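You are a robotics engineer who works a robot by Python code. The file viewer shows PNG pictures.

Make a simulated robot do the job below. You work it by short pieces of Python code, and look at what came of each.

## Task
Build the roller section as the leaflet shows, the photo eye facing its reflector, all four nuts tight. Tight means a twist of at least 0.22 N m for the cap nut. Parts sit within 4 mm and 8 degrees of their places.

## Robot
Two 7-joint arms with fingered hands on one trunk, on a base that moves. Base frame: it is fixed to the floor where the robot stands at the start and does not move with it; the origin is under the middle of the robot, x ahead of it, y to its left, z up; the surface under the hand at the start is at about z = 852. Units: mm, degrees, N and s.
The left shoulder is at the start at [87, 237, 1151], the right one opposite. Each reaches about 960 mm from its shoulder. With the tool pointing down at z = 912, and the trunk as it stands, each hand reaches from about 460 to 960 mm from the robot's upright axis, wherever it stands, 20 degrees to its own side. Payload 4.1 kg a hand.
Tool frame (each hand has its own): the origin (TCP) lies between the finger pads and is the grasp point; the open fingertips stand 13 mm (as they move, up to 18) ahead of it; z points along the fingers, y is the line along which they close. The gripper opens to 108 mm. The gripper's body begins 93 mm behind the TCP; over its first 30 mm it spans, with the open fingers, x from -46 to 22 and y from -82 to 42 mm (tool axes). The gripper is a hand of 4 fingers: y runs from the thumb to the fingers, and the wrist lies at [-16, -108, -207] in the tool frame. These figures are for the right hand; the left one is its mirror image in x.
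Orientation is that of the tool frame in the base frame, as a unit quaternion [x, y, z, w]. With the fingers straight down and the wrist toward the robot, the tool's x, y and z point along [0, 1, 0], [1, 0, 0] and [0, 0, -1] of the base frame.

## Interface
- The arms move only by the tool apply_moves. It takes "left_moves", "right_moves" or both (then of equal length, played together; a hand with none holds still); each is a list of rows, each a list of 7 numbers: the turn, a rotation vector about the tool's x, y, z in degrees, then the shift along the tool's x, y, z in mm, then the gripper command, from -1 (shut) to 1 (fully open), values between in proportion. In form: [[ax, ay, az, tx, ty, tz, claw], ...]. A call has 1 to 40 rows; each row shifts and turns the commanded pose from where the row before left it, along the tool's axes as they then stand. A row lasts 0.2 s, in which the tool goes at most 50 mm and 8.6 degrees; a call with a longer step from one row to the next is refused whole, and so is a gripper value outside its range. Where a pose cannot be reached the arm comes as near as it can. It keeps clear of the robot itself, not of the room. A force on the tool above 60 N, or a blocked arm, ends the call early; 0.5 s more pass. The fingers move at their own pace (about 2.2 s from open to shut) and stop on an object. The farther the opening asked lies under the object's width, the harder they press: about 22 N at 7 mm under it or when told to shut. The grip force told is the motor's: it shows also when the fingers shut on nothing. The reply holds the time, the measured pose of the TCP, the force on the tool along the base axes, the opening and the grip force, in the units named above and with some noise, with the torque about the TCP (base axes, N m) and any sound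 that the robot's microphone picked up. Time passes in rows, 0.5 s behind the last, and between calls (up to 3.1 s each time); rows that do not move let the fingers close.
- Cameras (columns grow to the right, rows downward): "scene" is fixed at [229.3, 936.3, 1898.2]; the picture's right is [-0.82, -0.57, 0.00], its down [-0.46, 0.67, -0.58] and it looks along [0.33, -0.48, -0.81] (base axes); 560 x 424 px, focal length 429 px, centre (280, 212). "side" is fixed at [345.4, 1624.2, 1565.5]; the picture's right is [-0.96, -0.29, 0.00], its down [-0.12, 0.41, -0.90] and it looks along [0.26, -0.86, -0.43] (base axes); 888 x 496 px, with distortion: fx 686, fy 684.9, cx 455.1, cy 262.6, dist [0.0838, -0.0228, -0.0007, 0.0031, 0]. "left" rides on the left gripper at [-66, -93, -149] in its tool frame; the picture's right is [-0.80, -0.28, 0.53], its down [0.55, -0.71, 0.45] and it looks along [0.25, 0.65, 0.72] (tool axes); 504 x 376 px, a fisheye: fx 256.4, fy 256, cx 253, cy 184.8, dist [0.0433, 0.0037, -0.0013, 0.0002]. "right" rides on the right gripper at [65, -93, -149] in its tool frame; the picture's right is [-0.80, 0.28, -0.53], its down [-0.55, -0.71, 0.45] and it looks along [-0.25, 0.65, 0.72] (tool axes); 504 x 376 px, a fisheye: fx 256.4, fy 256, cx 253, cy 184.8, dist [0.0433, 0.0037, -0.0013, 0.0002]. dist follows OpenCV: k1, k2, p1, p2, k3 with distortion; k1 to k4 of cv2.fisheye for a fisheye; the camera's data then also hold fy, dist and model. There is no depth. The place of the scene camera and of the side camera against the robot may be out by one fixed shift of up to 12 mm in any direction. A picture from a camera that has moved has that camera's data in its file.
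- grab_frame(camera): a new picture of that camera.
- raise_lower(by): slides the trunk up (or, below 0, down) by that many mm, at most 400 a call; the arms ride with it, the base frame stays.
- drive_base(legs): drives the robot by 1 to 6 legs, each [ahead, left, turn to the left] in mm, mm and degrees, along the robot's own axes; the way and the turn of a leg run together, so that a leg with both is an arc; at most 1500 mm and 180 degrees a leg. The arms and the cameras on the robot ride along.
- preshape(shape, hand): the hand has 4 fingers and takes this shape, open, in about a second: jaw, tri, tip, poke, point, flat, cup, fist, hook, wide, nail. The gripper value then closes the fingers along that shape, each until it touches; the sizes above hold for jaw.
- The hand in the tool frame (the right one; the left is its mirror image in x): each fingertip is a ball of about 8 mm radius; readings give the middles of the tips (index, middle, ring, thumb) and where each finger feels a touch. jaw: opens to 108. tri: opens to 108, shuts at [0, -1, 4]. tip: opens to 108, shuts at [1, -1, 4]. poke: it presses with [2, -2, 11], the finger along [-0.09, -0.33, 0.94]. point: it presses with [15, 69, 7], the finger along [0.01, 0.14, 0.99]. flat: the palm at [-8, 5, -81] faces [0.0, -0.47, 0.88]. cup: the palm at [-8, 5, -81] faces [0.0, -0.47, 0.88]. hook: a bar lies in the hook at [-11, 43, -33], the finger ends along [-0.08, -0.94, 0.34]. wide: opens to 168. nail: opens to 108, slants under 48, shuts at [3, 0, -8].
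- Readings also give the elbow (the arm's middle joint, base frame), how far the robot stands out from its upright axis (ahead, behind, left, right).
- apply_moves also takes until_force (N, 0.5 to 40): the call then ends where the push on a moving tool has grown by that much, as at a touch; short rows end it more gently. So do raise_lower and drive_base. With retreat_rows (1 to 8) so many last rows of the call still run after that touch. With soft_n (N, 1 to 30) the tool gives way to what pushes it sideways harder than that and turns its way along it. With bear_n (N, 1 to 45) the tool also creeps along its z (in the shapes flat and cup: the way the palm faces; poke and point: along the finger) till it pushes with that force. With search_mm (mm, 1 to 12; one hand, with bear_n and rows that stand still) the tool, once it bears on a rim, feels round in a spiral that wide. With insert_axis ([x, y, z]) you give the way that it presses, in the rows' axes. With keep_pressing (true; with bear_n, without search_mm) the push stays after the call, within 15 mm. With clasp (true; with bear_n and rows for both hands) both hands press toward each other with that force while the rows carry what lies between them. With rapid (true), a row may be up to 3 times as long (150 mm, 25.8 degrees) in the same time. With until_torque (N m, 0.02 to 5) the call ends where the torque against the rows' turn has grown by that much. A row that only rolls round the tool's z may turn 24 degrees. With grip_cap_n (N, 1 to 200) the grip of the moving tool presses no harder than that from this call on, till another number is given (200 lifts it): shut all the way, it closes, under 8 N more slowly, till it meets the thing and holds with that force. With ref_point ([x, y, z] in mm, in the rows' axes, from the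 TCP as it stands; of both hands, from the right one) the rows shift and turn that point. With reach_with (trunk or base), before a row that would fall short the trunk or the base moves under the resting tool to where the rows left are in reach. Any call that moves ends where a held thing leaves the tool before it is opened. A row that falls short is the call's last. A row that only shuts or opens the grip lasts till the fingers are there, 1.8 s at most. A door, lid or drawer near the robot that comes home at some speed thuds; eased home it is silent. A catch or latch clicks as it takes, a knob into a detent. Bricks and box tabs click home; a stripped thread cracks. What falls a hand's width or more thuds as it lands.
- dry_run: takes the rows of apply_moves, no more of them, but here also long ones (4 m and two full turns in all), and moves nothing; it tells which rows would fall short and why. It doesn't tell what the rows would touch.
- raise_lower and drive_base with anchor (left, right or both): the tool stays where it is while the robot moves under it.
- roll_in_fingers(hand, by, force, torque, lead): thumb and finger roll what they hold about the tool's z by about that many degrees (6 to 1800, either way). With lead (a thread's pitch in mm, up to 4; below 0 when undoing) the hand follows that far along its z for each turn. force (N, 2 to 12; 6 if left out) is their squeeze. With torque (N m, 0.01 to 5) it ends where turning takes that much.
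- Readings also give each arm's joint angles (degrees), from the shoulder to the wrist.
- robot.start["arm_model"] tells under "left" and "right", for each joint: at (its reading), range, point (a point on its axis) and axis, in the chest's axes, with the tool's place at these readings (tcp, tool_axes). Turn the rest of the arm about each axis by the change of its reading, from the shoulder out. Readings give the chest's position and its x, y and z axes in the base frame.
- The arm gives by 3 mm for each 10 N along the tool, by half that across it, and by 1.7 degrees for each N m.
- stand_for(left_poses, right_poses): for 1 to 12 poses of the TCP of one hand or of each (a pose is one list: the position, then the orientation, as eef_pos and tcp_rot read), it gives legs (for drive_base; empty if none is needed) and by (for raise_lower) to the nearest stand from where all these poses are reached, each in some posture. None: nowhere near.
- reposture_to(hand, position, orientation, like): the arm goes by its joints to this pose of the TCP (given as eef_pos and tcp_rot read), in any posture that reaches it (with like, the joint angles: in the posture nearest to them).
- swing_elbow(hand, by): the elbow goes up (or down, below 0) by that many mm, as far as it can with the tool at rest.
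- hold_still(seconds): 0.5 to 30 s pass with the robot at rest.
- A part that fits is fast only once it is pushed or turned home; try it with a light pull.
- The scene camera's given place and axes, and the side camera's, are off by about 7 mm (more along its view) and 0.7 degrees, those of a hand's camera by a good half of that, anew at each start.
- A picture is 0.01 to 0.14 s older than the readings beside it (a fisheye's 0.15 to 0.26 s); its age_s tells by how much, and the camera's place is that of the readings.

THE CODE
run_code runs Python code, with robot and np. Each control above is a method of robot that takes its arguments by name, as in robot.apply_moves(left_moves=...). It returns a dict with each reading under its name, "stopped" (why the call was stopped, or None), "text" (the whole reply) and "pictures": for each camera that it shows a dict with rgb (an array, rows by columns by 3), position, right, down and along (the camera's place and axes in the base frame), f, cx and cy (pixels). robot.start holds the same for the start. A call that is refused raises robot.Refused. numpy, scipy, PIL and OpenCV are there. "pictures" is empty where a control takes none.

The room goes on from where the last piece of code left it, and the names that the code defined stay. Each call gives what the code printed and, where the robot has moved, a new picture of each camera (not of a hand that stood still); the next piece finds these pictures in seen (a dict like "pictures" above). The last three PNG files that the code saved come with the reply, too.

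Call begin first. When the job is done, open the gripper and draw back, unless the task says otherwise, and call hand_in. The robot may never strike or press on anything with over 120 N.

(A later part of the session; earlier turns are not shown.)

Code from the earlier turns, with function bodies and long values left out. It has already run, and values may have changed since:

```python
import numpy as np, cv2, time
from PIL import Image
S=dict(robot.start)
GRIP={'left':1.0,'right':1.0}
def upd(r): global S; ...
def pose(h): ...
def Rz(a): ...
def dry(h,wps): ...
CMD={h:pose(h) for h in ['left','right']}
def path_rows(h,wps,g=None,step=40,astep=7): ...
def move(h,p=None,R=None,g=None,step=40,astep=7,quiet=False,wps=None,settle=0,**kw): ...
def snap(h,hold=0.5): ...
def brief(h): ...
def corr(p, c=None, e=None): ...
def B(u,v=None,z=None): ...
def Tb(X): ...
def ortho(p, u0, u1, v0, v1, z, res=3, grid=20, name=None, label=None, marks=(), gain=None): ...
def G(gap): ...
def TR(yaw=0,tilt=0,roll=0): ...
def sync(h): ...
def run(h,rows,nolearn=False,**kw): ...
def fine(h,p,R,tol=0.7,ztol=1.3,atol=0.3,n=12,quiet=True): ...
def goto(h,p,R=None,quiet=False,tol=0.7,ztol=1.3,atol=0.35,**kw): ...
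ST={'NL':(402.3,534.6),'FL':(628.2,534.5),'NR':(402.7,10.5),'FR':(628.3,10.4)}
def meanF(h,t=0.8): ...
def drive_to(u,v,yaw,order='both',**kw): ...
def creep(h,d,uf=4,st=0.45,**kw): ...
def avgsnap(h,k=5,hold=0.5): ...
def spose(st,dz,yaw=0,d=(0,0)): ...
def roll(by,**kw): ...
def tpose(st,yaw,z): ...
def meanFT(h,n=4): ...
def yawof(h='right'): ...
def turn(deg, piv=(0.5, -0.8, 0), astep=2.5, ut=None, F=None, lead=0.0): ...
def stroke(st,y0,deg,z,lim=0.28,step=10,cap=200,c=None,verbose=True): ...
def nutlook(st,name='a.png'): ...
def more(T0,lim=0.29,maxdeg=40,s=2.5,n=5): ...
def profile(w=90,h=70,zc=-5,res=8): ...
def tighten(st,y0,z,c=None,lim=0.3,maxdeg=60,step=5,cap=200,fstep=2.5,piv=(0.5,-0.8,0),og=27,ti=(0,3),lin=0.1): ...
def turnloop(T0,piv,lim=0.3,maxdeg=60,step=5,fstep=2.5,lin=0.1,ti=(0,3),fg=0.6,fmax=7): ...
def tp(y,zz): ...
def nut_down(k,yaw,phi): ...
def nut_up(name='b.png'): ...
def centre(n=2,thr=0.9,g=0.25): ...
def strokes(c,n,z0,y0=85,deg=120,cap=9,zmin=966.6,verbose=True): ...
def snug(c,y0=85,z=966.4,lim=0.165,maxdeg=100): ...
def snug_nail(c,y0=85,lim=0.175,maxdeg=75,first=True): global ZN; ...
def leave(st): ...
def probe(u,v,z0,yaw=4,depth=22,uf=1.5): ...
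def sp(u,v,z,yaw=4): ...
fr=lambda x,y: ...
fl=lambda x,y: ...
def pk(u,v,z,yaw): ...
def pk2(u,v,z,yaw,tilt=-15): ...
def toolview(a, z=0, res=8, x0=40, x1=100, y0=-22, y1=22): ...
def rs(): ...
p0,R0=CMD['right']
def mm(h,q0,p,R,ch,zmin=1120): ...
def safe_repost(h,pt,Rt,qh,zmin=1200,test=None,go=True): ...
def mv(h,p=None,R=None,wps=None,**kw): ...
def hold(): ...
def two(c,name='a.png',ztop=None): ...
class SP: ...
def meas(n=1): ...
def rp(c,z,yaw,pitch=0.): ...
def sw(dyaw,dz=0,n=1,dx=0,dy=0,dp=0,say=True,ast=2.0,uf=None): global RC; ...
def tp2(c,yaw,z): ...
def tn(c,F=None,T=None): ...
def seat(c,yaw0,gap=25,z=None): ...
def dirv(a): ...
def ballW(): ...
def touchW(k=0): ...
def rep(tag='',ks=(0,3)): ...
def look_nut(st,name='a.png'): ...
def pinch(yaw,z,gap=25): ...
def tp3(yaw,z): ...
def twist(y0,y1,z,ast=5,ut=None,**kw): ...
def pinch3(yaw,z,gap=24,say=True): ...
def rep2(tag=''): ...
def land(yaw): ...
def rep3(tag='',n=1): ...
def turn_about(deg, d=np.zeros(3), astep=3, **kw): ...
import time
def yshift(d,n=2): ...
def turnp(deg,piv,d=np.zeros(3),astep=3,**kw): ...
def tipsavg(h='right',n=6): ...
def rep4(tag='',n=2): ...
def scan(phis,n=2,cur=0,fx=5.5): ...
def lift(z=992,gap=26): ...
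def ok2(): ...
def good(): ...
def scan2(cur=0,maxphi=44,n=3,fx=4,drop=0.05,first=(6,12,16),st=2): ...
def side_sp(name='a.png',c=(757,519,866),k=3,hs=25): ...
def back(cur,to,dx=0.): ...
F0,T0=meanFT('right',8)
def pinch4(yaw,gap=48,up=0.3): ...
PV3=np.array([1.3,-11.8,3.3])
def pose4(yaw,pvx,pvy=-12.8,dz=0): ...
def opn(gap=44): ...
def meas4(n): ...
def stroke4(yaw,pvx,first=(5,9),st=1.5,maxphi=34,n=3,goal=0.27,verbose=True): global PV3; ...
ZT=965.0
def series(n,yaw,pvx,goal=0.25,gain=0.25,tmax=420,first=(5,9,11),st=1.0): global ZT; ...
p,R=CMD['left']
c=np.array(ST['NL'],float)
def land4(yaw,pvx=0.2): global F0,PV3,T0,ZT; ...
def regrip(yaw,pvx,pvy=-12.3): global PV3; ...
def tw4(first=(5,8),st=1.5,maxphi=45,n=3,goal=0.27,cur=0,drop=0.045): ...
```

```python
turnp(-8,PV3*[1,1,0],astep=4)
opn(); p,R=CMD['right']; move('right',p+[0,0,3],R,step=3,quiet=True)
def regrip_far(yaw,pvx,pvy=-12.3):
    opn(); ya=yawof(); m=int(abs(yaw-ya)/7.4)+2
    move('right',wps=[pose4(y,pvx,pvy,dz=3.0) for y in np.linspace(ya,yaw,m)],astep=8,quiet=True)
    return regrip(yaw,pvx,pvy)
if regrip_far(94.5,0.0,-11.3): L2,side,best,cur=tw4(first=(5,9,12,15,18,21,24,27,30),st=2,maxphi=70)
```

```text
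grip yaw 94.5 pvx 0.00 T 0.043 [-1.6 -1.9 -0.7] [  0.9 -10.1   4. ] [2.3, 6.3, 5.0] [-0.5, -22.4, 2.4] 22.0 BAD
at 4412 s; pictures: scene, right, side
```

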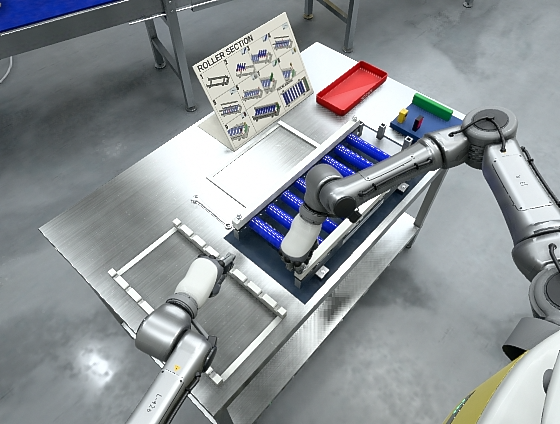

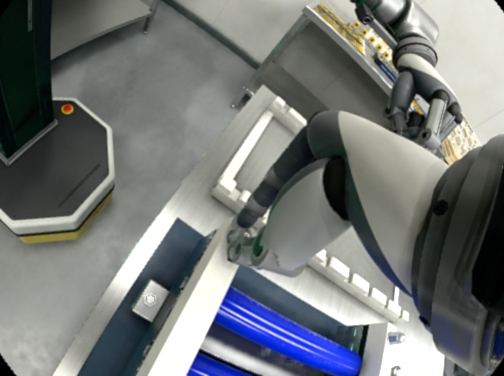

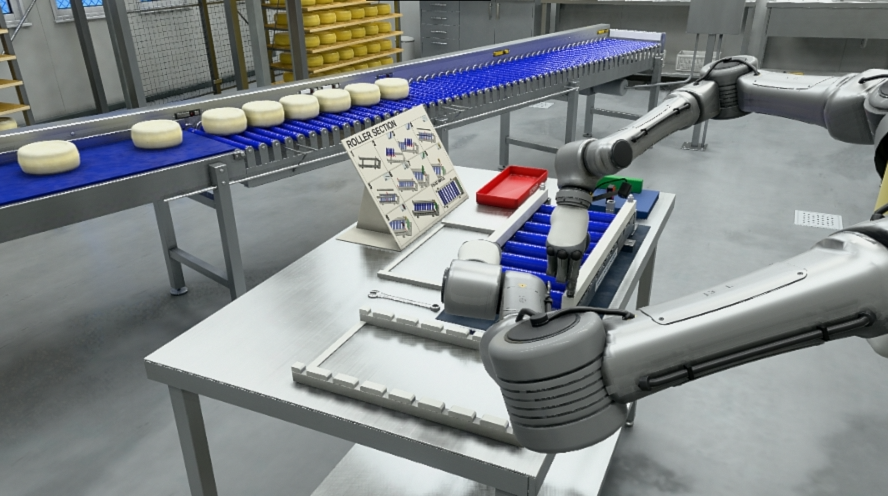

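```python
def regrip(yaw,pvx,pvy=-11.8,up=1.5):
    global PV3
    opn()
    ya=yawof(); m=int(abs(yaw-ya)/7.4)+2
    move('right',wps=[pose4(y,pvx,pvy,dz=up+(1 if m>4 else 0)) for y in np.linspace(ya,yaw,m)[1:]],astep=8,quiet=True)
    move('right',*pose4(yaw,pvx,pvy,up),step=1,quiet=True); fine('right',*pose4(yaw,pvx,pvy,up),0.5,0.6,0.4,n=6)
    run('right',[[0,0,0,0,0,0,-1.]]*2,nolearn=True,grip_cap_n=4)
    for i in range(4):
        if S['right_fingertips'][0][1]<4: break
        run('right',[[0,0,0,0,0,0,-1.]]*2,nolearn=True)
    run('right',[[0,0,0,0,0,up/2,-1.]]*2,nolearn=True)
    run('right',[[0,0,0,0,0,0,-1.]]*2,nolearn=True,grip_cap_n=200)
    tq,Ft,nt=meas4(2)
    if S['right_grip_force']<19: tq,Ft,nt=meas4(3)
    t=S['right_fingertips']
    PV3=np.array([pvx,-10.8,3.3])
    ok=(-4<t[0][1]<5 and -26<t[3][1]<-17 and np.linalg.norm(Ft)<8 and S['right_grip_force']>19)
    print(f'grip yaw {yaw:.1f} pvx {pvx:.2f} z {pose("right")[0][2]} T {tq:.3f}',Ft.round(1),nt.round(1),t[0],t[3],S['right_grip_force'],'OK' if ok else 'BAD')
    return ok
if regrip(94.5,0.0): L2,side,best,cur=tw4(first=(5,9,12,15,18,21,24,27,30),st=2,maxphi=70)
```

```text
grip yaw 94.5 pvx 0.00 z 966.8 T 0.024 [-0.9 -3.2 -1.6] [  0.9 -11.1   5.2] [2.8, 0.5, 2.3] [-0.6, -22.9, 3.5] 22.1 OK
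  best 0.206 side 1.0 nutx 0.26 Fy -3.7 Fz -2.6 | 5:0.118/-0.3 9:0.122/-0.8 12:0.157/0.3 15:0.162/0.2 18:0.192/0.6 21:0.195/-0.5 24:0.216/-0.3 27:0.175/1.0 30:0.069/4.7
at 4444 s; pictures: scene, right, side
```

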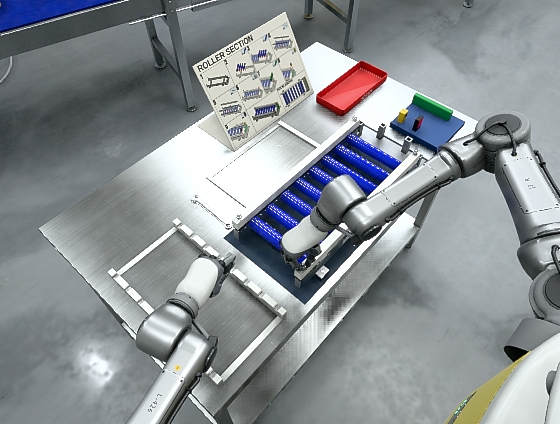

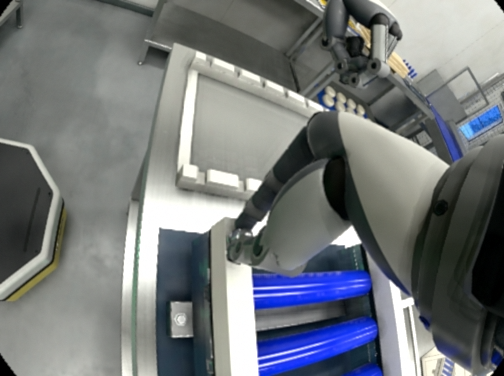

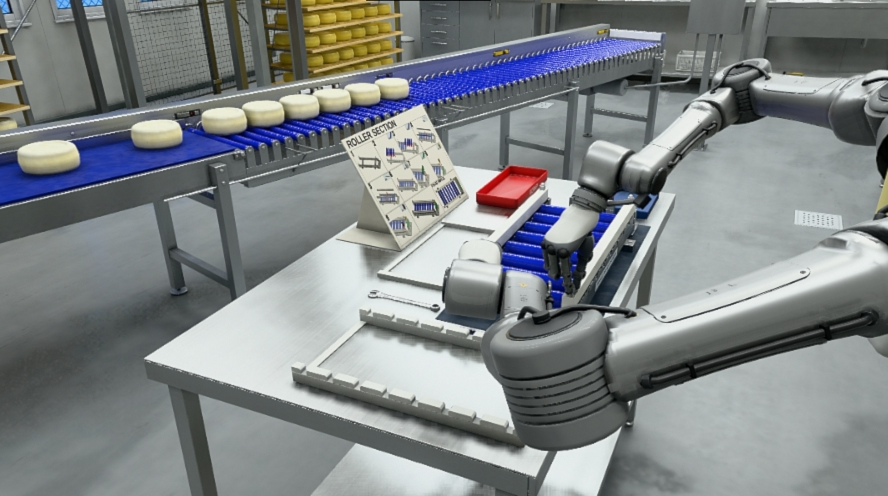

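```python
ZT-=0.4
def series2(n,yaw,pvx,goal=0.245,tmax=400,n_=3):
    t0=time.time(); bad=0
    for i in range(n):
        if time.time()-t0>tmax: break
        if not regrip(yaw,pvx):
            bad+=1
            if bad>1 or np.linalg.norm(S['right_wrist_force'])>9: break
            continue
        L,side,best,cur=tw4(first=(6,10,12),st=1.5,maxphi=40,n=n_,drop=0.04)
        k=int(np.argmax(L[:,1])); turnp(-min(8,cur),PV3*[1,1,0],astep=4)
        m=(L[:,0]<=10)
        sh=np.mean((0.157+0.0145*(L[m,0]-9))-L[m,1])/0.0145
        pk_=np.mean(np.sort(L[:,1])[-2:]); ext=max(0,(cur-2.2)-sh-(9+(pk_-0.157)/0.0145))
        print(f'   curve shift {sh:.1f} deg, extra {ext:.1f}')
        yaw-=0.8*sh+0.7*ext
        pvx+=side*float(np.clip((0.25-best)/0.075*0.6,0.15,0.7))
        if best>goal: break
    print('next',round(yaw,1),round(pvx,2),'wall',round(time.time()-t0)); return yaw,pvx
turnp(-10,PV3*[1,1,0],astep=4)
yaw,pvx=series2(5,81.5,0.35)
```

```text
grip yaw 81.5 pvx 0.35 z 965.4 T 0.010 [-1.2 -2.9 -0.6] [  0.6 -12.1   3.9] [2.3, 0.6, 2.9] [-0.6, -22.8, 3.3] 21.9 OK
  best 0.209 side -1.0 nutx 0.51 Fy -3.4 Fz -0.2 | 6:0.117/-2.2 10:0.165/-2.7 12:0.202/-2.4 13.5:0.199/-3.6 15:0.219/-3.5 16.5:0.199/-4.0 18:-0.044/-9.1
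   curve shift 0.1 deg, extra 3.0
grip yaw 79.3 pvx 0.02 z 966.2 T 0.016 [-0.8 -2.7 -2.3] [  0.2 -12.    4.7] [3.7, -0.7, 2.8] [-1.6, -22.8, 2.4] 22.2 OK
  best 0.202 side 1.0 nutx -0.27 Fy -2.9 Fz -2.5 | 6:0.111/-2.2 10:0.181/-2.1 12:0.190/-2.6 13.5:0.214/-1.0 15:0.191/-0.1 16.5:0.133/1.5
   curve shift -0.3 deg, extra 2.4
grip yaw 77.8 pvx 0.40 z 965.7 T 0.018 [-1.1 -2.  -2.4] [ -0.  -12.3   4.1] [2.7, -0.2, 3.9] [-1.7, -22.5, 3.1] 22.5 OK
  best 0.225 side 1.0 nutx 0.24 Fy -0.2 Fz -0.9 | 6:0.124/-3.2 10:0.164/-1.4 12:0.212/-0.9 13.5:0.208/-1.2 15:0.215/-2.1 16.5:0.218/-2.2 18:0.231/-1.1 19.5:0.195/-3.0 21:0.170/2.4
   curve shift -0.1 deg, extra 5.3
grip yaw 74.2 pvx 0.61 z 967.5 T 0.011 [-1.1 -2.5 -1.2] [  1.1 -12.1   5.9] [2.8, -1.5, 3.5] [-0.8, -22.7, 3.1] 22.6 OK
  best 0.183 side -1.0 nutx 0.35 Fy -0.8 Fz -2.0 | 6:0.129/-1.8 10:0.184/-3.1 12:0.182/-1.9 13.5:0.160/-4.2 15:0.050/-6.5
   curve shift -1.0 deg, extra 2.9
grip yaw 72.9 pvx 0.07 z 966.4 T 0.007 [-1.5 -4.1 -1.9] [  1.  -10.4   4.7] [2.7, -0.3, 3.3] [-0.7, -22.4, 2.7] 21.2 OK
  best 0.192 side -1.0 nutx 0.49 Fy -3.1 Fz -2.1 | 6:0.115/-1.6 10:0.192/-1.1 12:0.193/-2.1 13.5:0.178/-3.0 15:-0.026/-12.4
   curve shift -0.8 deg, extra 2.1
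next 72.1 -0.39 wall 270
at 4575 s; pictures: scene, right, side
```

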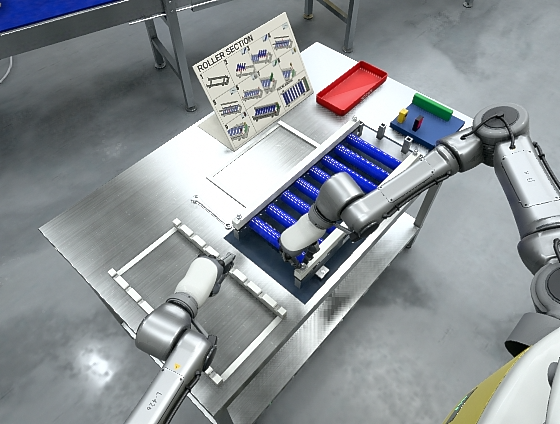

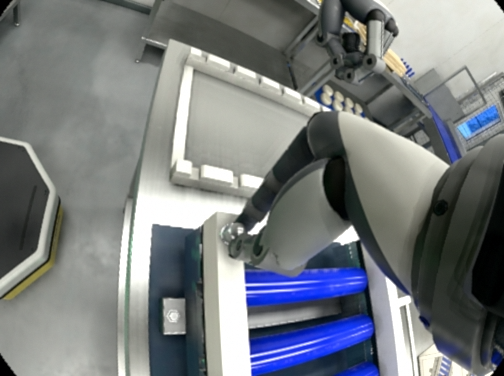

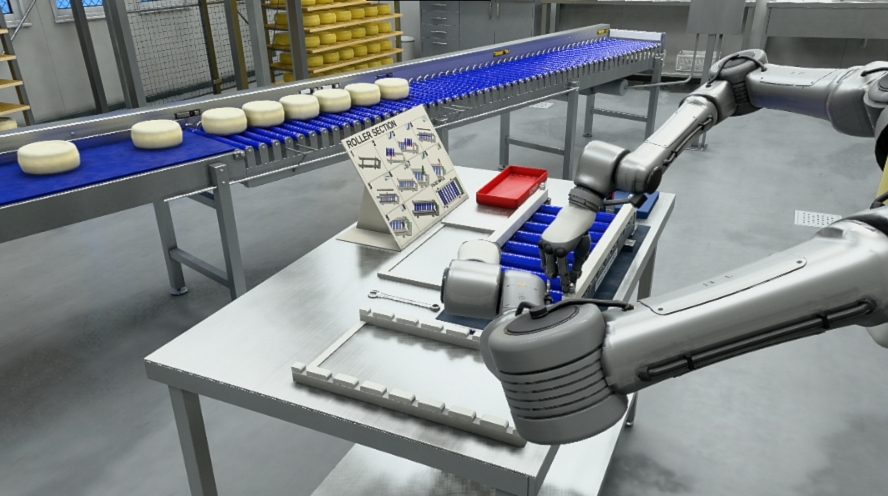

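```python
opn(); sync('right'); p,R=CMD['right']; move('right',np.r_[p[:2],ZT+3],R,step=2,quiet=True)
def cyc(amp,dx=0.,adv_=0.,fs=5,bs=7):
    # forward by amp, back by amp-adv_, shifting dx (tool x) on the way back
    p,R=CMD['right']; piv=PV3*[1,1,0]; cc=p+R.apply(piv); wps=[]
    n=int(np.ceil(amp/fs))
    for i in range(1,n+1):
        Ri=Rz(-amp*i/n)*R; wps.append((cc-Ri.apply(piv),Ri))
    rows=path_rows('right',wps,astep=8.5); rows.append([0,0,0,0,0,0,-1.])
    m=int(np.ceil((amp-adv_)/bs)); d=(Rz(-amp*0.7)*R).apply([dx,0,0])
    for i in range(1,m+1):
        Ri=Rz(-amp+(amp-adv_)*i/m)*R; wps.append((cc+d*i/m-Ri.apply(piv),Ri))
    rows+=path_rows('right',wps,astep=8.5)[len(rows)-1:]
    return run('right',rows,nolearn=True)
def held():
    t=S['right_fingertips']; return -5<t[0][1]<6 and -27<t[3][1]<-16 and np.linalg.norm(S['right_wrist_force'])<9
t0=time.time()
if regrip(73.5,0.2):
    r=cyc(10); tq,Ft,nt=meas4(6); print('ref',round(tq,3),Ft.round(1),nt.round(1))
    for dx in [0,0.25,0.25,-0.25,-0.25,-0.25,-0.25,0.25]:
        r=cyc(17,dx); tq,Ft,nt=meas4(2); print(dx,round(tq,3),Ft.round(1),nt.round(1),r['stopped'] or '')
        if r['stopped'] or not held(): break
print(time.time()-t0)
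```

```text
grip yaw 73.5 pvx 0.20 z 966.5 T 0.036 [-0.8 -2.8 -1.6] [  0.7 -11.    4.9] [3.0, 0.5, 2.9] [-1.0, -23.4, 2.6] 22.1 OK
ref 0.023 [-0.3 -4.4 -1.1] [  0.7 -11.2   5.1]
0 -0.028 [ 19.1 -13.6  -1.8] [-8.6 -7.2  3.5] 
39.45839834213257
at 4596 s; pictures: scene, right, left, side
```

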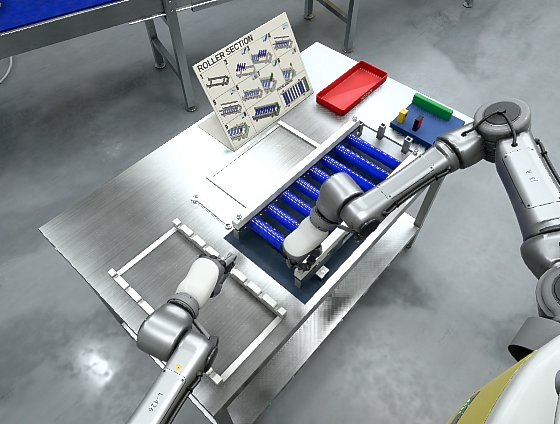

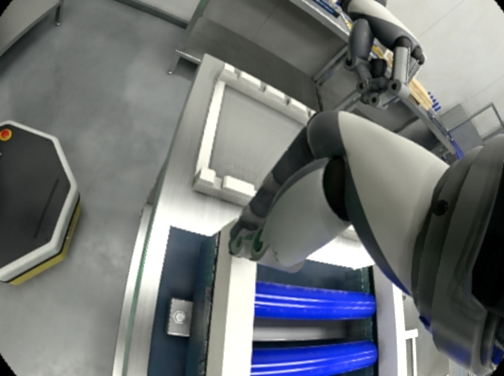

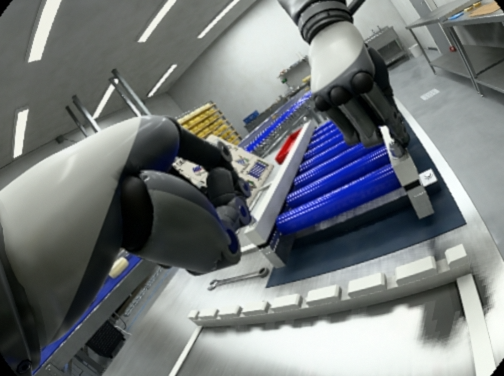

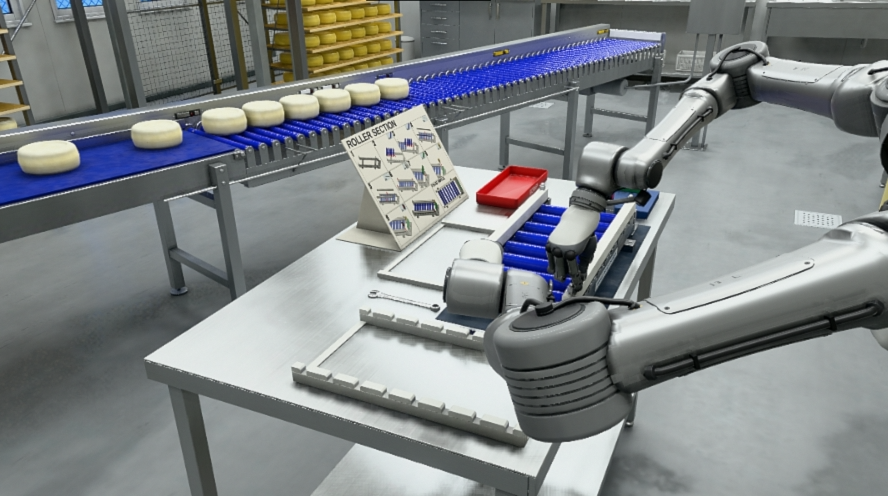

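```python
opn(); lift(gap=44)
ims=look_nut('NL','a.png'); print(brief('right'))
```

```text
right t=4604.9 pos=[503.1 450.2 991.9] eul=[-0.11 -0.97 13.08] F=[0.3, 0.9, -0.5] T=[0.01, 0.01, -0.01] gap=22.2 gf=0.1 elb=[ 182.  147. 1242.] stop=None
at 4605 s; pictures: scene, right, side, a.png
```

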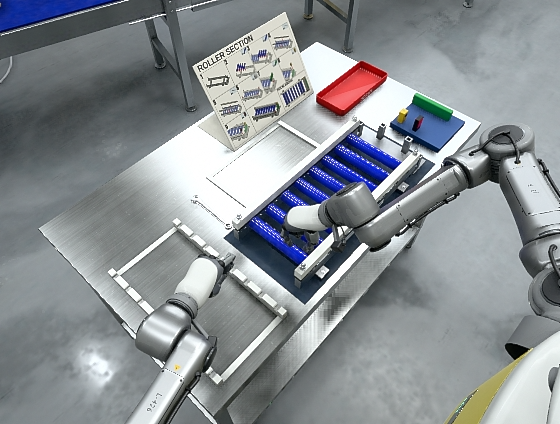

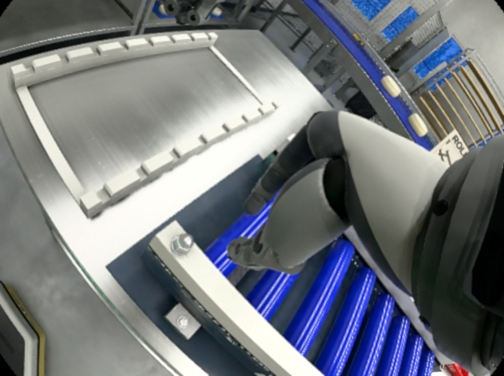

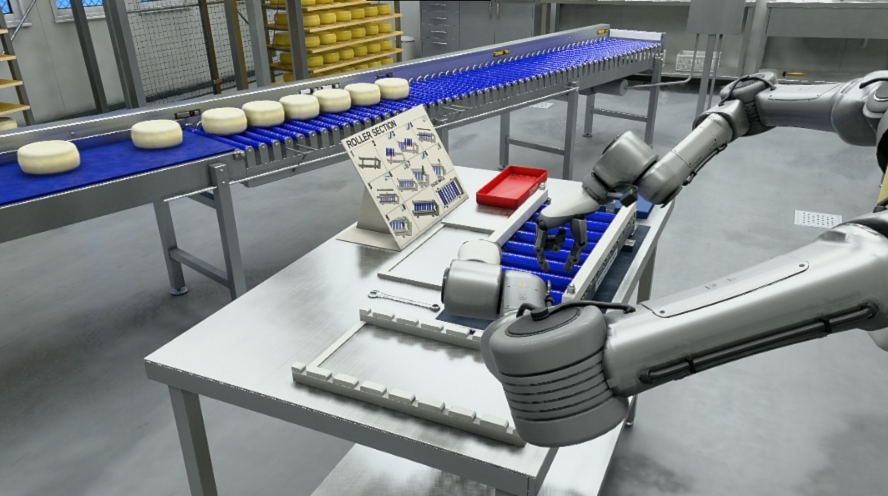

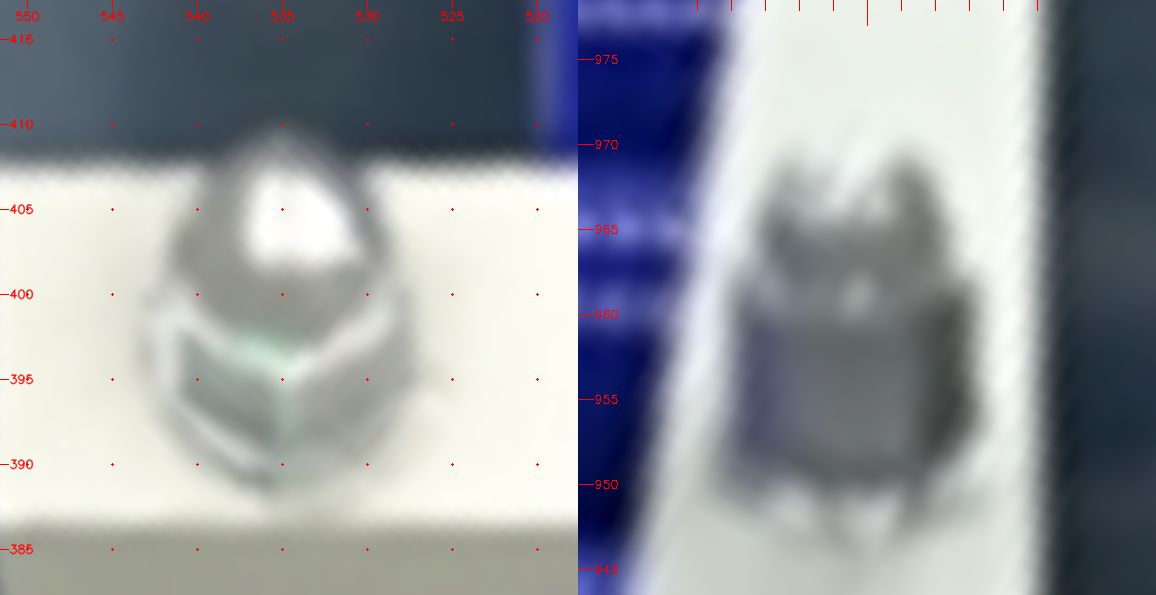

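```python
mv('right',B(450,505,1085),TR(30,0),step=20,quiet=True)
p,R=CMD['left']; mv('left',p+[0,0,60],R,quiet=True)
drive_to(22,640,0)
upd(robot.raise_lower(by=float(1255-S['chest position'][2]))); sync('left'); sync('right')
print(S['chest position'],S['right_joint angles'],Tb(pose('right')[0]),Tb(pose('left')[0]),S['left_elbow'])
mv('left',B(731,720,1020),TR(-70,-35),step=25,quiet=True)
upd(robot.preshape(shape='nail',hand='right')); GRIP['right']=1
run('right',[[0,0,0,0,0,0,G(24)]]*2)
mv('right',wps=[(B(720,530,1030),TR(70,0)),(B(760,550,960),TR(87,0)),(B(765,562,890),TR(87,0))],step=20)
a=avgsnap('right',4); Image.fromarray(ortho(corr(a),660,900,410,570,856,5,10)).save('a.png')
```

```text
base [ 30.57 640.37] 0.1 None 
[116.2, 631.1, 1256.0] [66.9, 73.8, -72.2, 127.9, 56.9, -53.0, 50.0] [ 632.16  435.43 1041.3 ] [ 678.65  622.95 1032.9 ] [565.3, 1035.7, 1200.7]
right t=4619.2 pos=[835. 457. 890.] eul=[ 0.1   0.12 79.22] F=[1.0, 0.2, 0.0] T=[-0.03, 0.0, 0.02] gap=24.2 gf=0.0 elb=[ 506.  231. 1174.] stop=None
at 4620 s; pictures: scene, right, left, side, a.png
```

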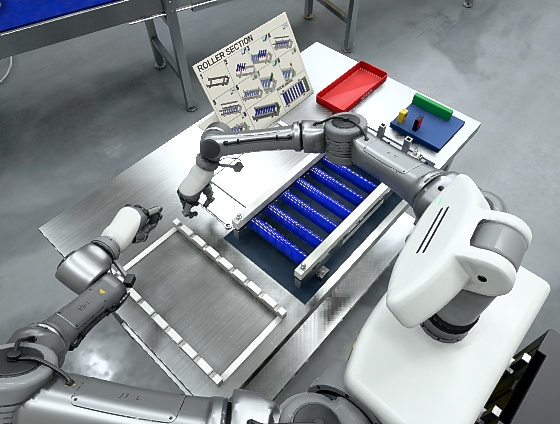

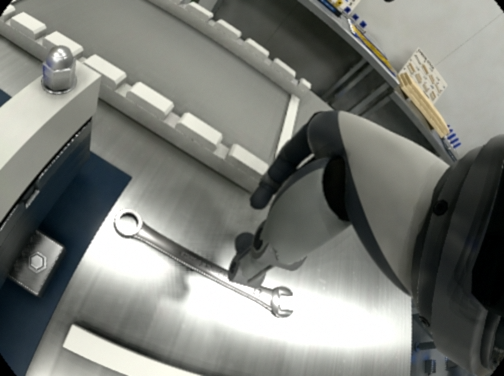

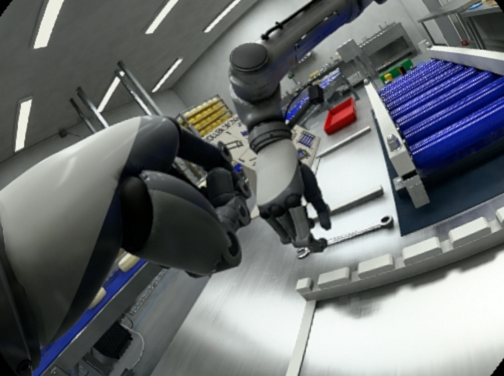

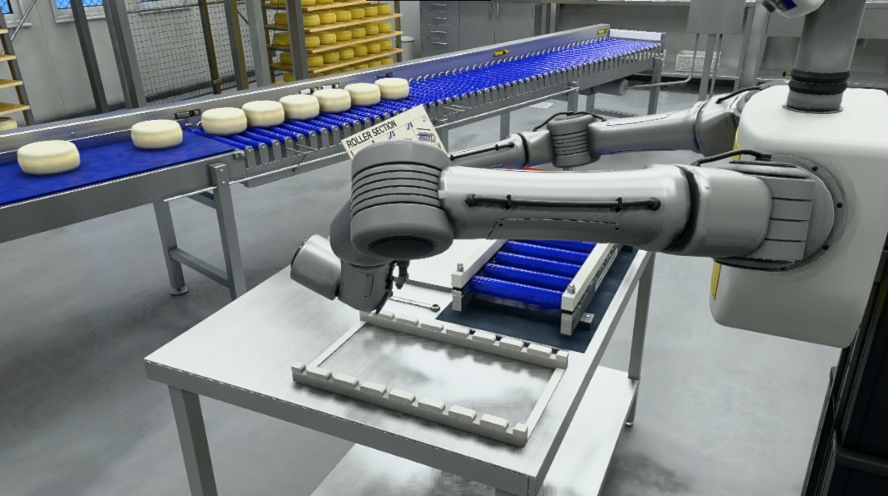

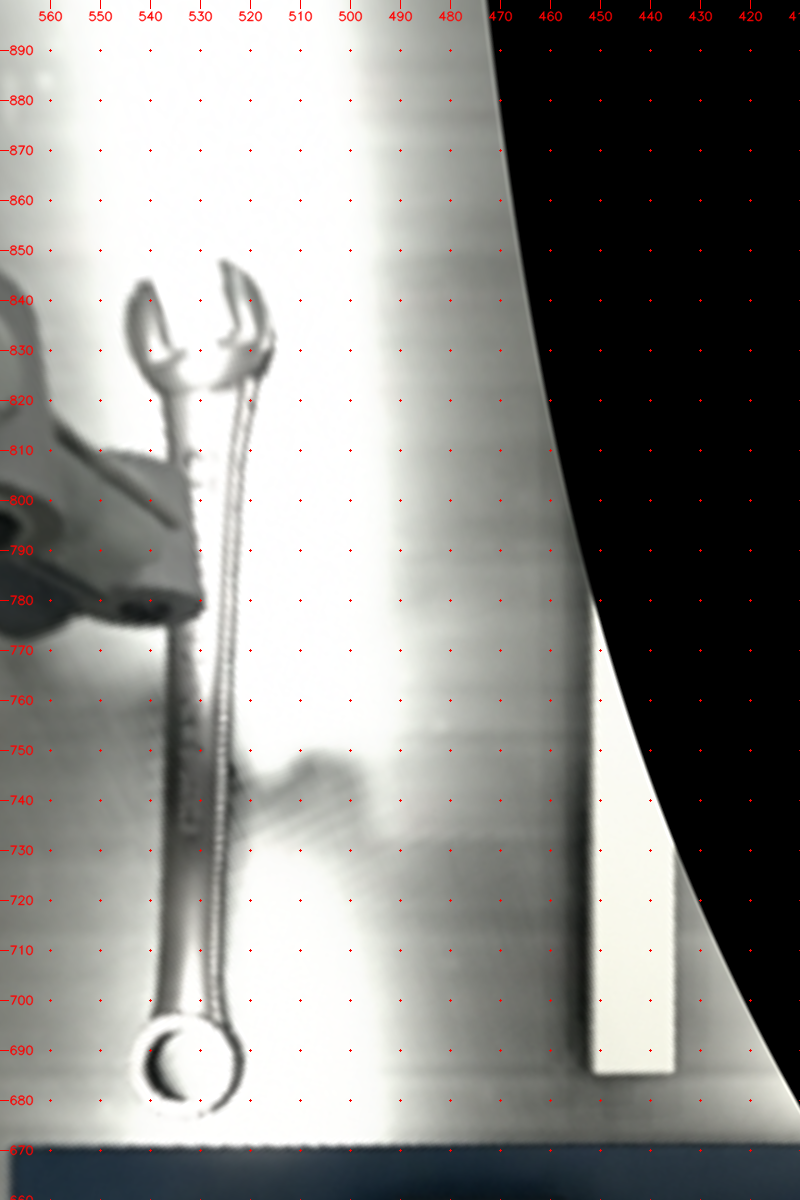

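```python
def nailpick(u,v,yaw):
    run('right',[[0,0,0,0,0,0,G(24)]]*1)
    mv('right',*sp(u,v,875,yaw),step=10,quiet=True)
    goto('right',*sp(u,v,862,yaw))
    r=creep('right',[0,0,-15],uf=2.5,st=1.0)
    r=run('right',[[0,0,0,0,0,0,-1.]]*3,grip_cap_n=5,bear_n=3); print(brief('right'),hold())
    sync('right')
print(dry('right',[sp(758,530,866,88.5),sp(770,506,866,44),sp(780,482,866,0),sp(780,482,855,0)]))
nailpick(758,530.2,88.5)
p,R=CMD['right']; move('right',p+[0,0,14],R,step=4,quiet=True); print(hold())
if S['right_finger_gap']>3:
    r=move('right',wps=[sp(758+22*s,530.2-48*s,865.5,88.5*(1-s)) for s in np.linspace(0,1,16)[1:]],astep=6.5); print(hold())
    a=snap('right',0); Image.fromarray(ortho(corr(a),720,840,380,580,862,5,10)).save('a.png')
```

```text
every row is in reach
right fingertips at the last pose, as now bent (base frame): [[857.0, 370.0, 863.0], [833.0, 362.0, 906.0], [827.0, 345.0, 914.0], [817.0, 374.0, 864.0]]
goto right True T [760.41 530.27 862.1 ] err [-0.55  0.36 -0.1 ] [-0.01 -0.11 -0.25] elb [ 499.  219. 1164.] gap 24.2 tries 4
 creep [759.13 529.29 851.4 ] stopped in row 15 (right hand): the force on the tool changed by as much as was asked; the commanded pose now lies on the row's line, as far along as the tool got [0.5, -0.4, 1.0]
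right t=4630.2 pos=[823.4 422.9 851.6] eul=[ 0.11  0.01 81.05] F=[0.6, 0.5, 3.1] T=[0.01, 0.05, -0.01] gap=7.9 gf=5.1 elb=[ 500.  226. 1154.] stop=None ([[3.3, 7.2, -3.8], None, [0.3, -6.4, -2.9]], 7.9, 5.1)
([[-0.1, 7.2, -1.9], None, [-0.5, -5.5, -3.4]], 8.6, 5.1)
right t=4634.7 pos=[839.  371.  865.8] eul=[ 0.2  -0.47 -7.95] F=[0.4, 0.0, -0.9] T=[0.02, 0.0, 0.0] gap=8.5 gf=5.3 elb=[ 448.  170. 1116.] stop=None 
([[0.5, 6.8, -2.1], None, [0.1, -6.0, -3.6]], 8.5, 5.3)
at 4635 s; pictures: scene, right, side, a.png
```

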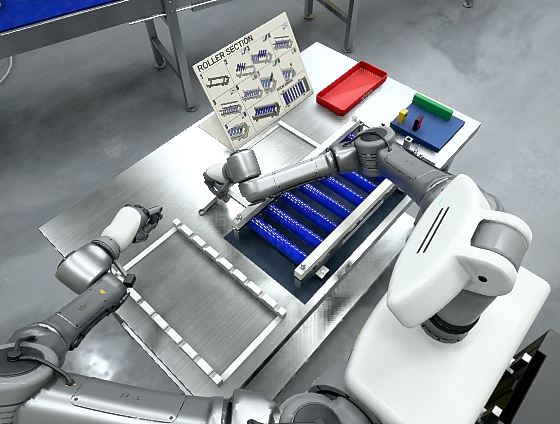

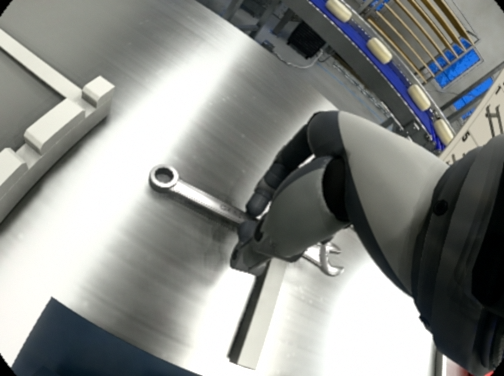

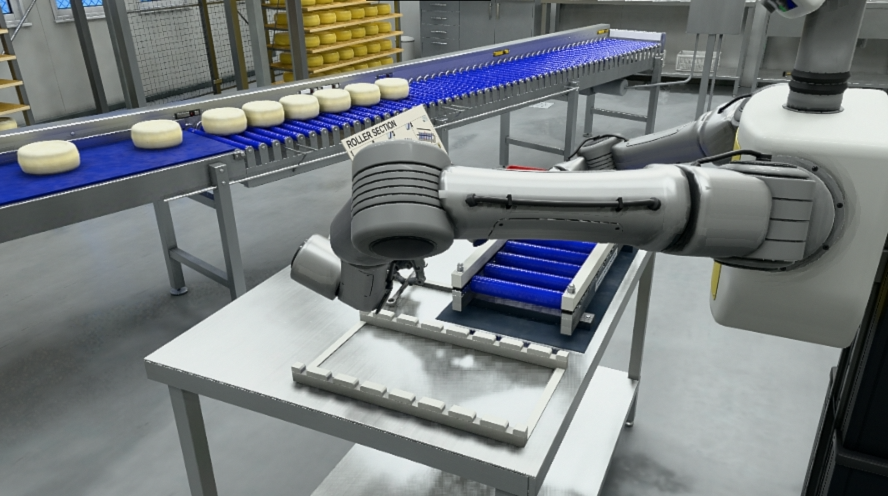

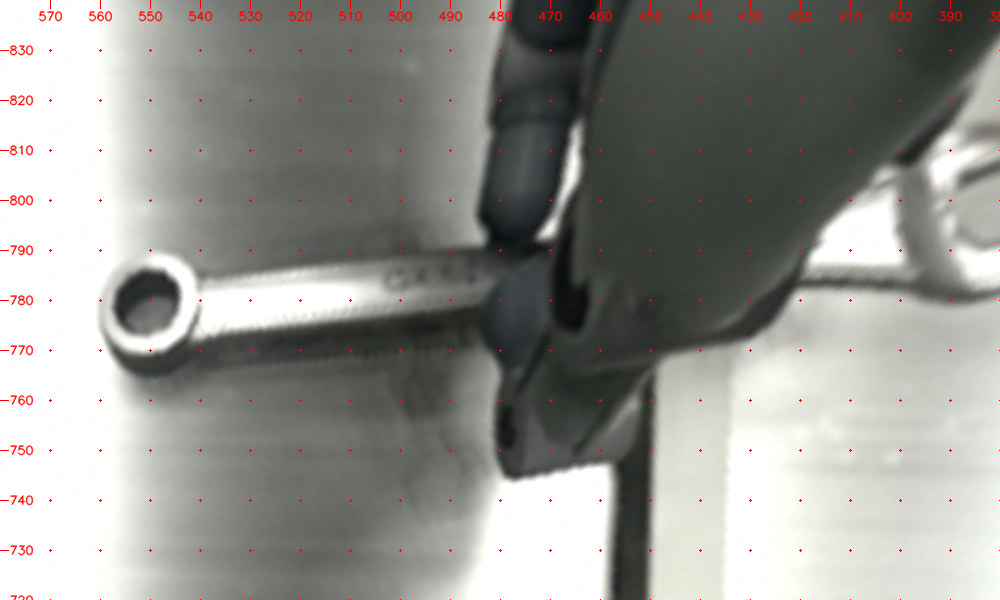

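```python
r=creep('right',[0,0,-8],uf=1.5,st=1.0)
run('right',[[0,0,0,0,0,0,G(26)]]*2); run('right',[[0,0,0,0,0,0,G(26)]]*1); sync('right')
p,R=CMD['right']; move('right',p+[0,0,35],R,step=6,quiet=True)
upd(robot.preshape(shape='tri',hand='right')); GRIP['right']=1
run('right',[[0,0,0,0,0,0,G(24)]]*2,grip_cap_n=200)
mv('right',B(815,470,892),TR(0,0),quiet=True)
a=avgsnap('right',4); i1=ortho(corr(a),740,820,380,580,862,6,10)
mv('right',B(780,484,892),TR(0,0),quiet=True)
a=avgsnap('right',4); i2=ortho(corr(a),740,820,380,580,862,6,10)
Image.fromarray(np.vstack([i1,i2])).save('a.png')
```

```text
creep [780.23 479.16 859.3 ] stopped in row 8 (right hand): the force on the tool changed by as much as was asked; the commanded pose now lies on the row's line, as far along as the tool got [0.3, -0.9, 1.2]
at 4646 s; pictures: scene, right, side, a.png
```

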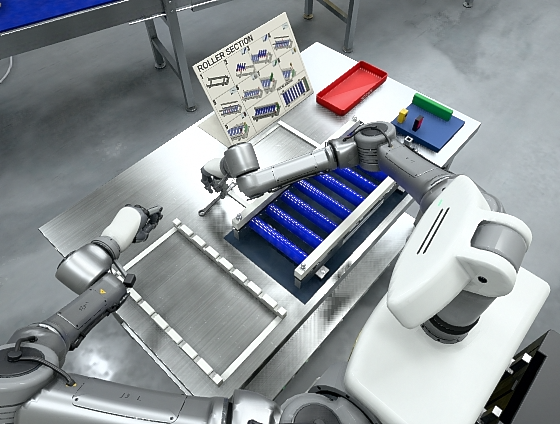

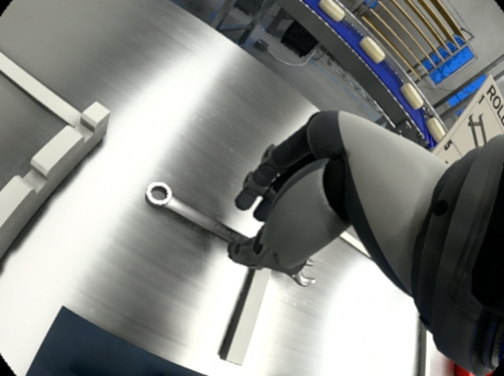

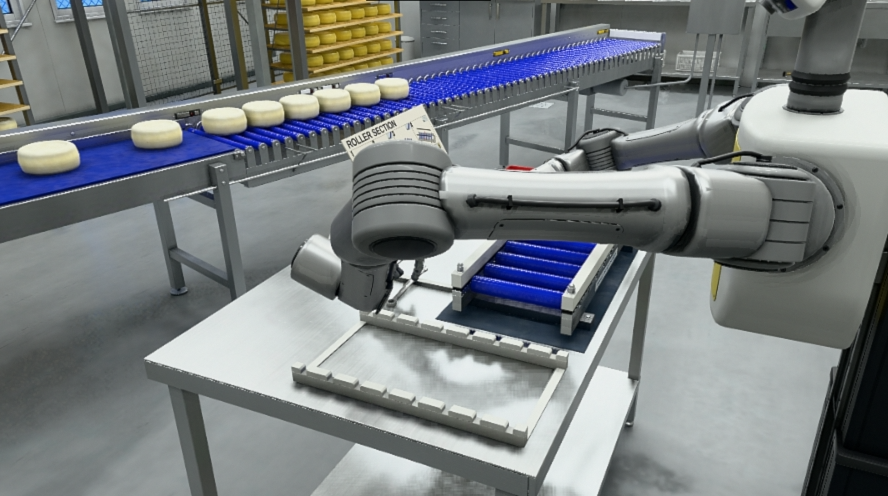

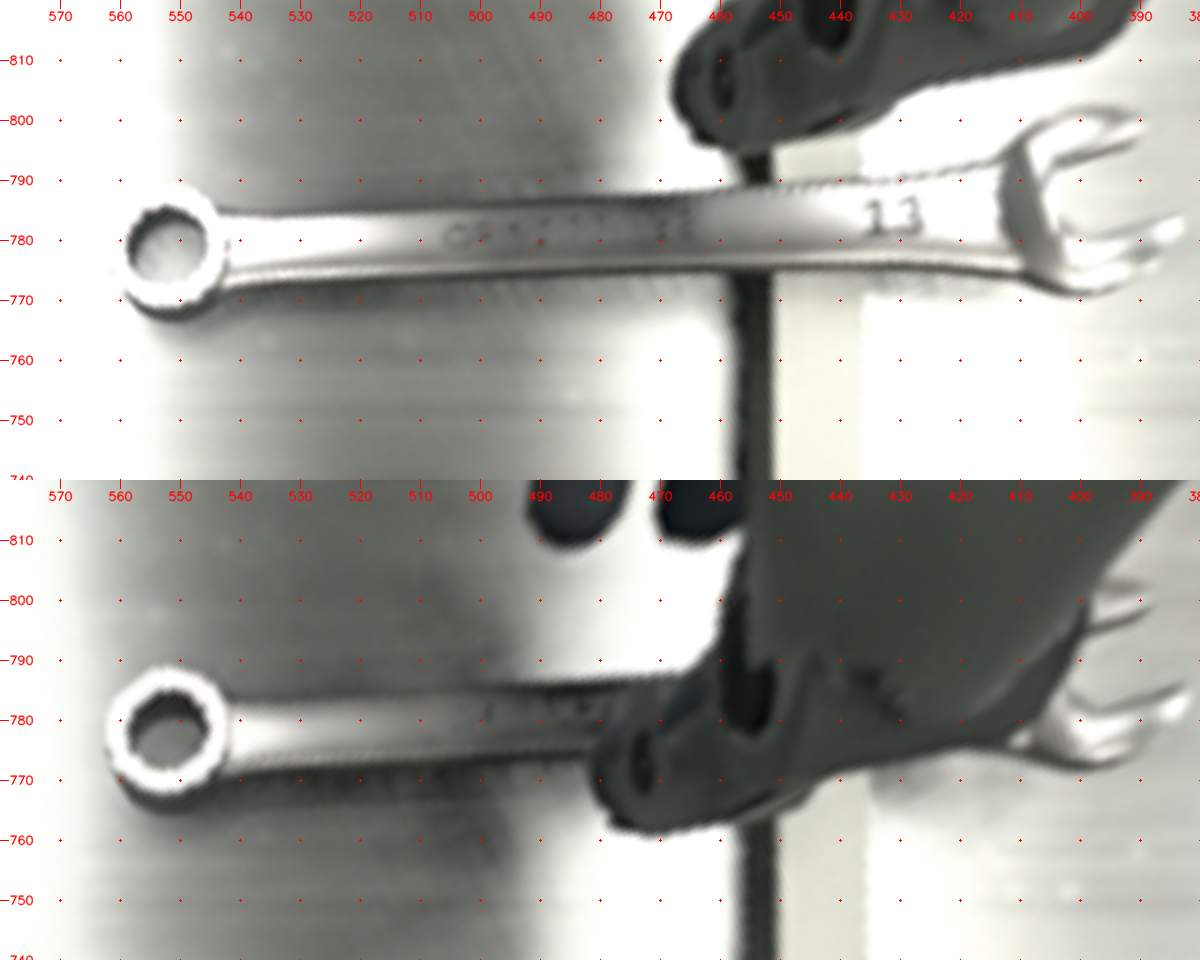

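```python
mv('left',B(780,700,975),TR(-85,-45),quiet=True)
Rg=TR(1.6,0,-4.4); TC=np.array([-0.3,-0.4,3.8])
def tg(u,v,z,R): return B(u,v,z)-R.apply(TC),R
run('right',[[0,0,0,0,0,0,G(22)]]*2)
mv('right',*tg(780.2,482.5,875,Rg),step=6,quiet=True)
goto('right',*tg(780.2,482.5,866,Rg),tol=0.7)
F00=meanF('right',1.0)
r=creep('right',[0,0,-8],uf=2.0,st=0.6); print(S['right_touch'])
r=run('right',[[0,0,0,0,0,0,-1.]]*2,grip_cap_n=9); print(brief('right'),hold(),S['right_fingertips'])
p,R=CMD['right']; move('right',p+[0,0,14],R,step=4,quiet=True)
print(meanF('right',1.0)-F00,hold(),S['right_fingertips'])
a=avgsnap('right',3,0); b=avgsnap('left',3,0)
```

```text
goto right True T [780.7  483.16 869.  ] err [-0.13 -0.04  0.77] [-0.17  0.09  0.14] elb [ 459.  178. 1122.] gap 23.5 tries 0
 creep [779.59 482.4  862.8 ] stopped in row 13 (right hand): the force on the tool changed by as much as was asked; the commanded pose now lies on the row's line, as far along as the tool got [-0.7, 0.5, 1.5]
[[14.4, 18.7, 13.2], None, None, None]
right t=4655.3 pos=[837.3 373.6 863. ] eul=[-4.13 -0.14 -6.24] F=[1.1, -0.2, 0.8] T=[0.05, -0.06, -0.01] gap=11.3 gf=8.7 elb=[ 455.  182. 1116.] stop=None ([[9.9, 7.2, 5.7], [-9.7, 6.3, 3.1], [-0.1, -6.7, 3.8]], 11.3, 8.7) [[9.3, 11.2, 3.7], [-9.1, 13.2, 3.8], [-27.4, -7.0, -63.0], [0.0, -12.9, 3.3]]
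[ 0.19  0.22 -0.65] ([[9.5, 5.2, 3.5], [-10.4, 6.2, 4.6], [-0.3, -8.5, 2.7]], 11.3, 8.7) [[9.6, 10.6, 3.4], [-9.5, 11.7, 3.6], [-27.3, -5.0, -71.0], [0.7, -14.1, 2.1]]
at 4658 s; pictures: scene, right, left, side
```

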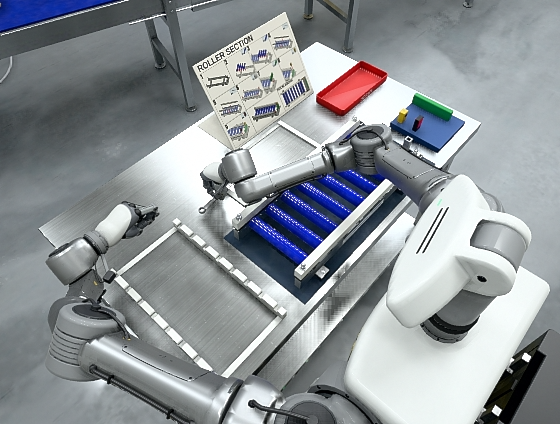

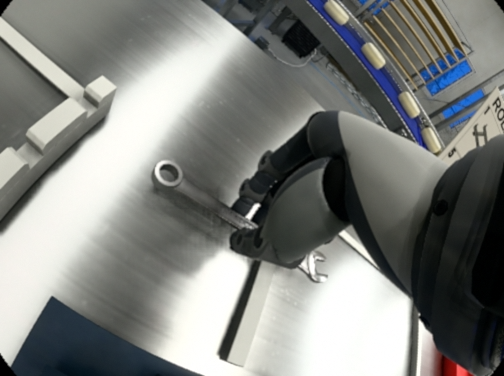

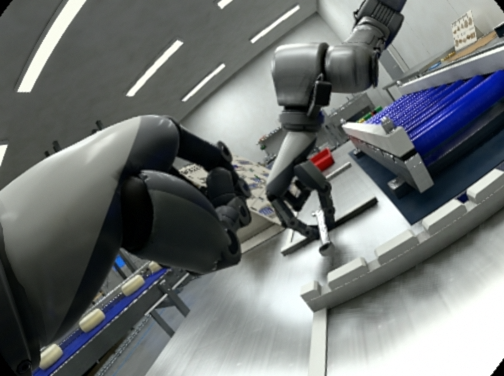

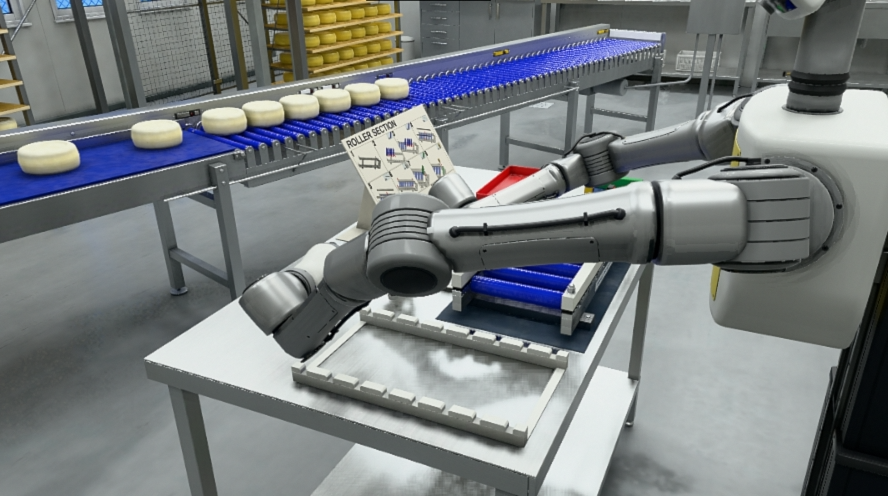

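```python
def tv(a): return toolview(a,3.8,6,-100,90,-25,25)
ims=[tv(a)]
p0,R0=CMD['right']
for k in range(3):
    for j in range(3):
        move('right',wps=[(p0+B(12,0,0),Rz(8)*R0),(p0+B(-10,8,0),Rz(-8)*R0),(p0,R0)],step=8,quiet=True)
    upd(robot.hold_still(seconds=3)); print(S['time'],hold(),S['right_fingertips'])
    if S['right_finger_gap']<5: break
    a=avgsnap('right',2,0); ims.append(tv(a))
Image.fromarray(np.vstack(ims)).save('a.png')
```

```text
Traceback (most recent call last):
  File "code315", line 2, in <module>
    ims=[tv(a)]
         ~~^^^
  File "code315", line 1, in tv
    def tv(a): return toolview(a,3.8,6,-100,90,-25,25)
                      ~~~~~~~~^^^^^^^^^^^^^^^^^^^^^^^^
  File "code226", line 8, in toolview
    p,R=a['tp'] ; c=p+R.apply([(x0+x1)/2,(y0+y1)/2,z])
        ~^^^^^^
KeyError: 'tp'
at 4658 s; pictures: none, as the robot has not moved
```

```python
def rsn(k=2):
    a=avgsnap('right',k,0); a['tp']=pose('right'); return a
a=rsn(); ims=[tv(a)]
p0,R0=CMD['right']
for k in range(3):
    for j in range(3):
        move('right',wps=[(p0+B(12,0,0),Rz(8)*R0),(p0+B(-10,8,0),Rz(-8)*R0),(p0,R0)],step=8,quiet=True)
    upd(robot.hold_still(seconds=3)); print(S['time'],hold(),S['right_fingertips'])
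    if S['right_finger_gap']<5: break
    a=rsn(); ims.append(tv(a))
Image.fromarray(np.vstack(ims)).save('a.png')
```

```text
4666.5 ([[10.5, 4.4, 2.9], [-9.6, 6.4, 3.3], [0.0, -8.7, 3.0]], 9.5, 8.7) [[10.5, 10.7, 5.3], [-8.1, 12.1, 4.0], [-27.3, -5.0, -71.0], [-1.0, -14.1, 3.3]]
4675.2 ([[9.0, 7.6, -1.9], [-9.9, 6.0, 3.9], [-0.5, -7.0, 0.9]], 10.2, 9.3) [[10.0, 10.3, 3.6], [-9.8, 10.9, 4.2], [-27.3, -5.0, -71.0], [-0.1, -12.5, 3.2]]
4684.0 ([[12.6, 6.0, -15.5], [-8.1, -1.4, 0.6], None], 0.0, 9.1) [[9.6, 3.8, 3.7], [-10.5, 3.6, 2.5], [-27.3, -5.0, -71.0], [1.7, -4.5, 1.8]]
at 4684 s; pictures: scene, right, side, a.png
```

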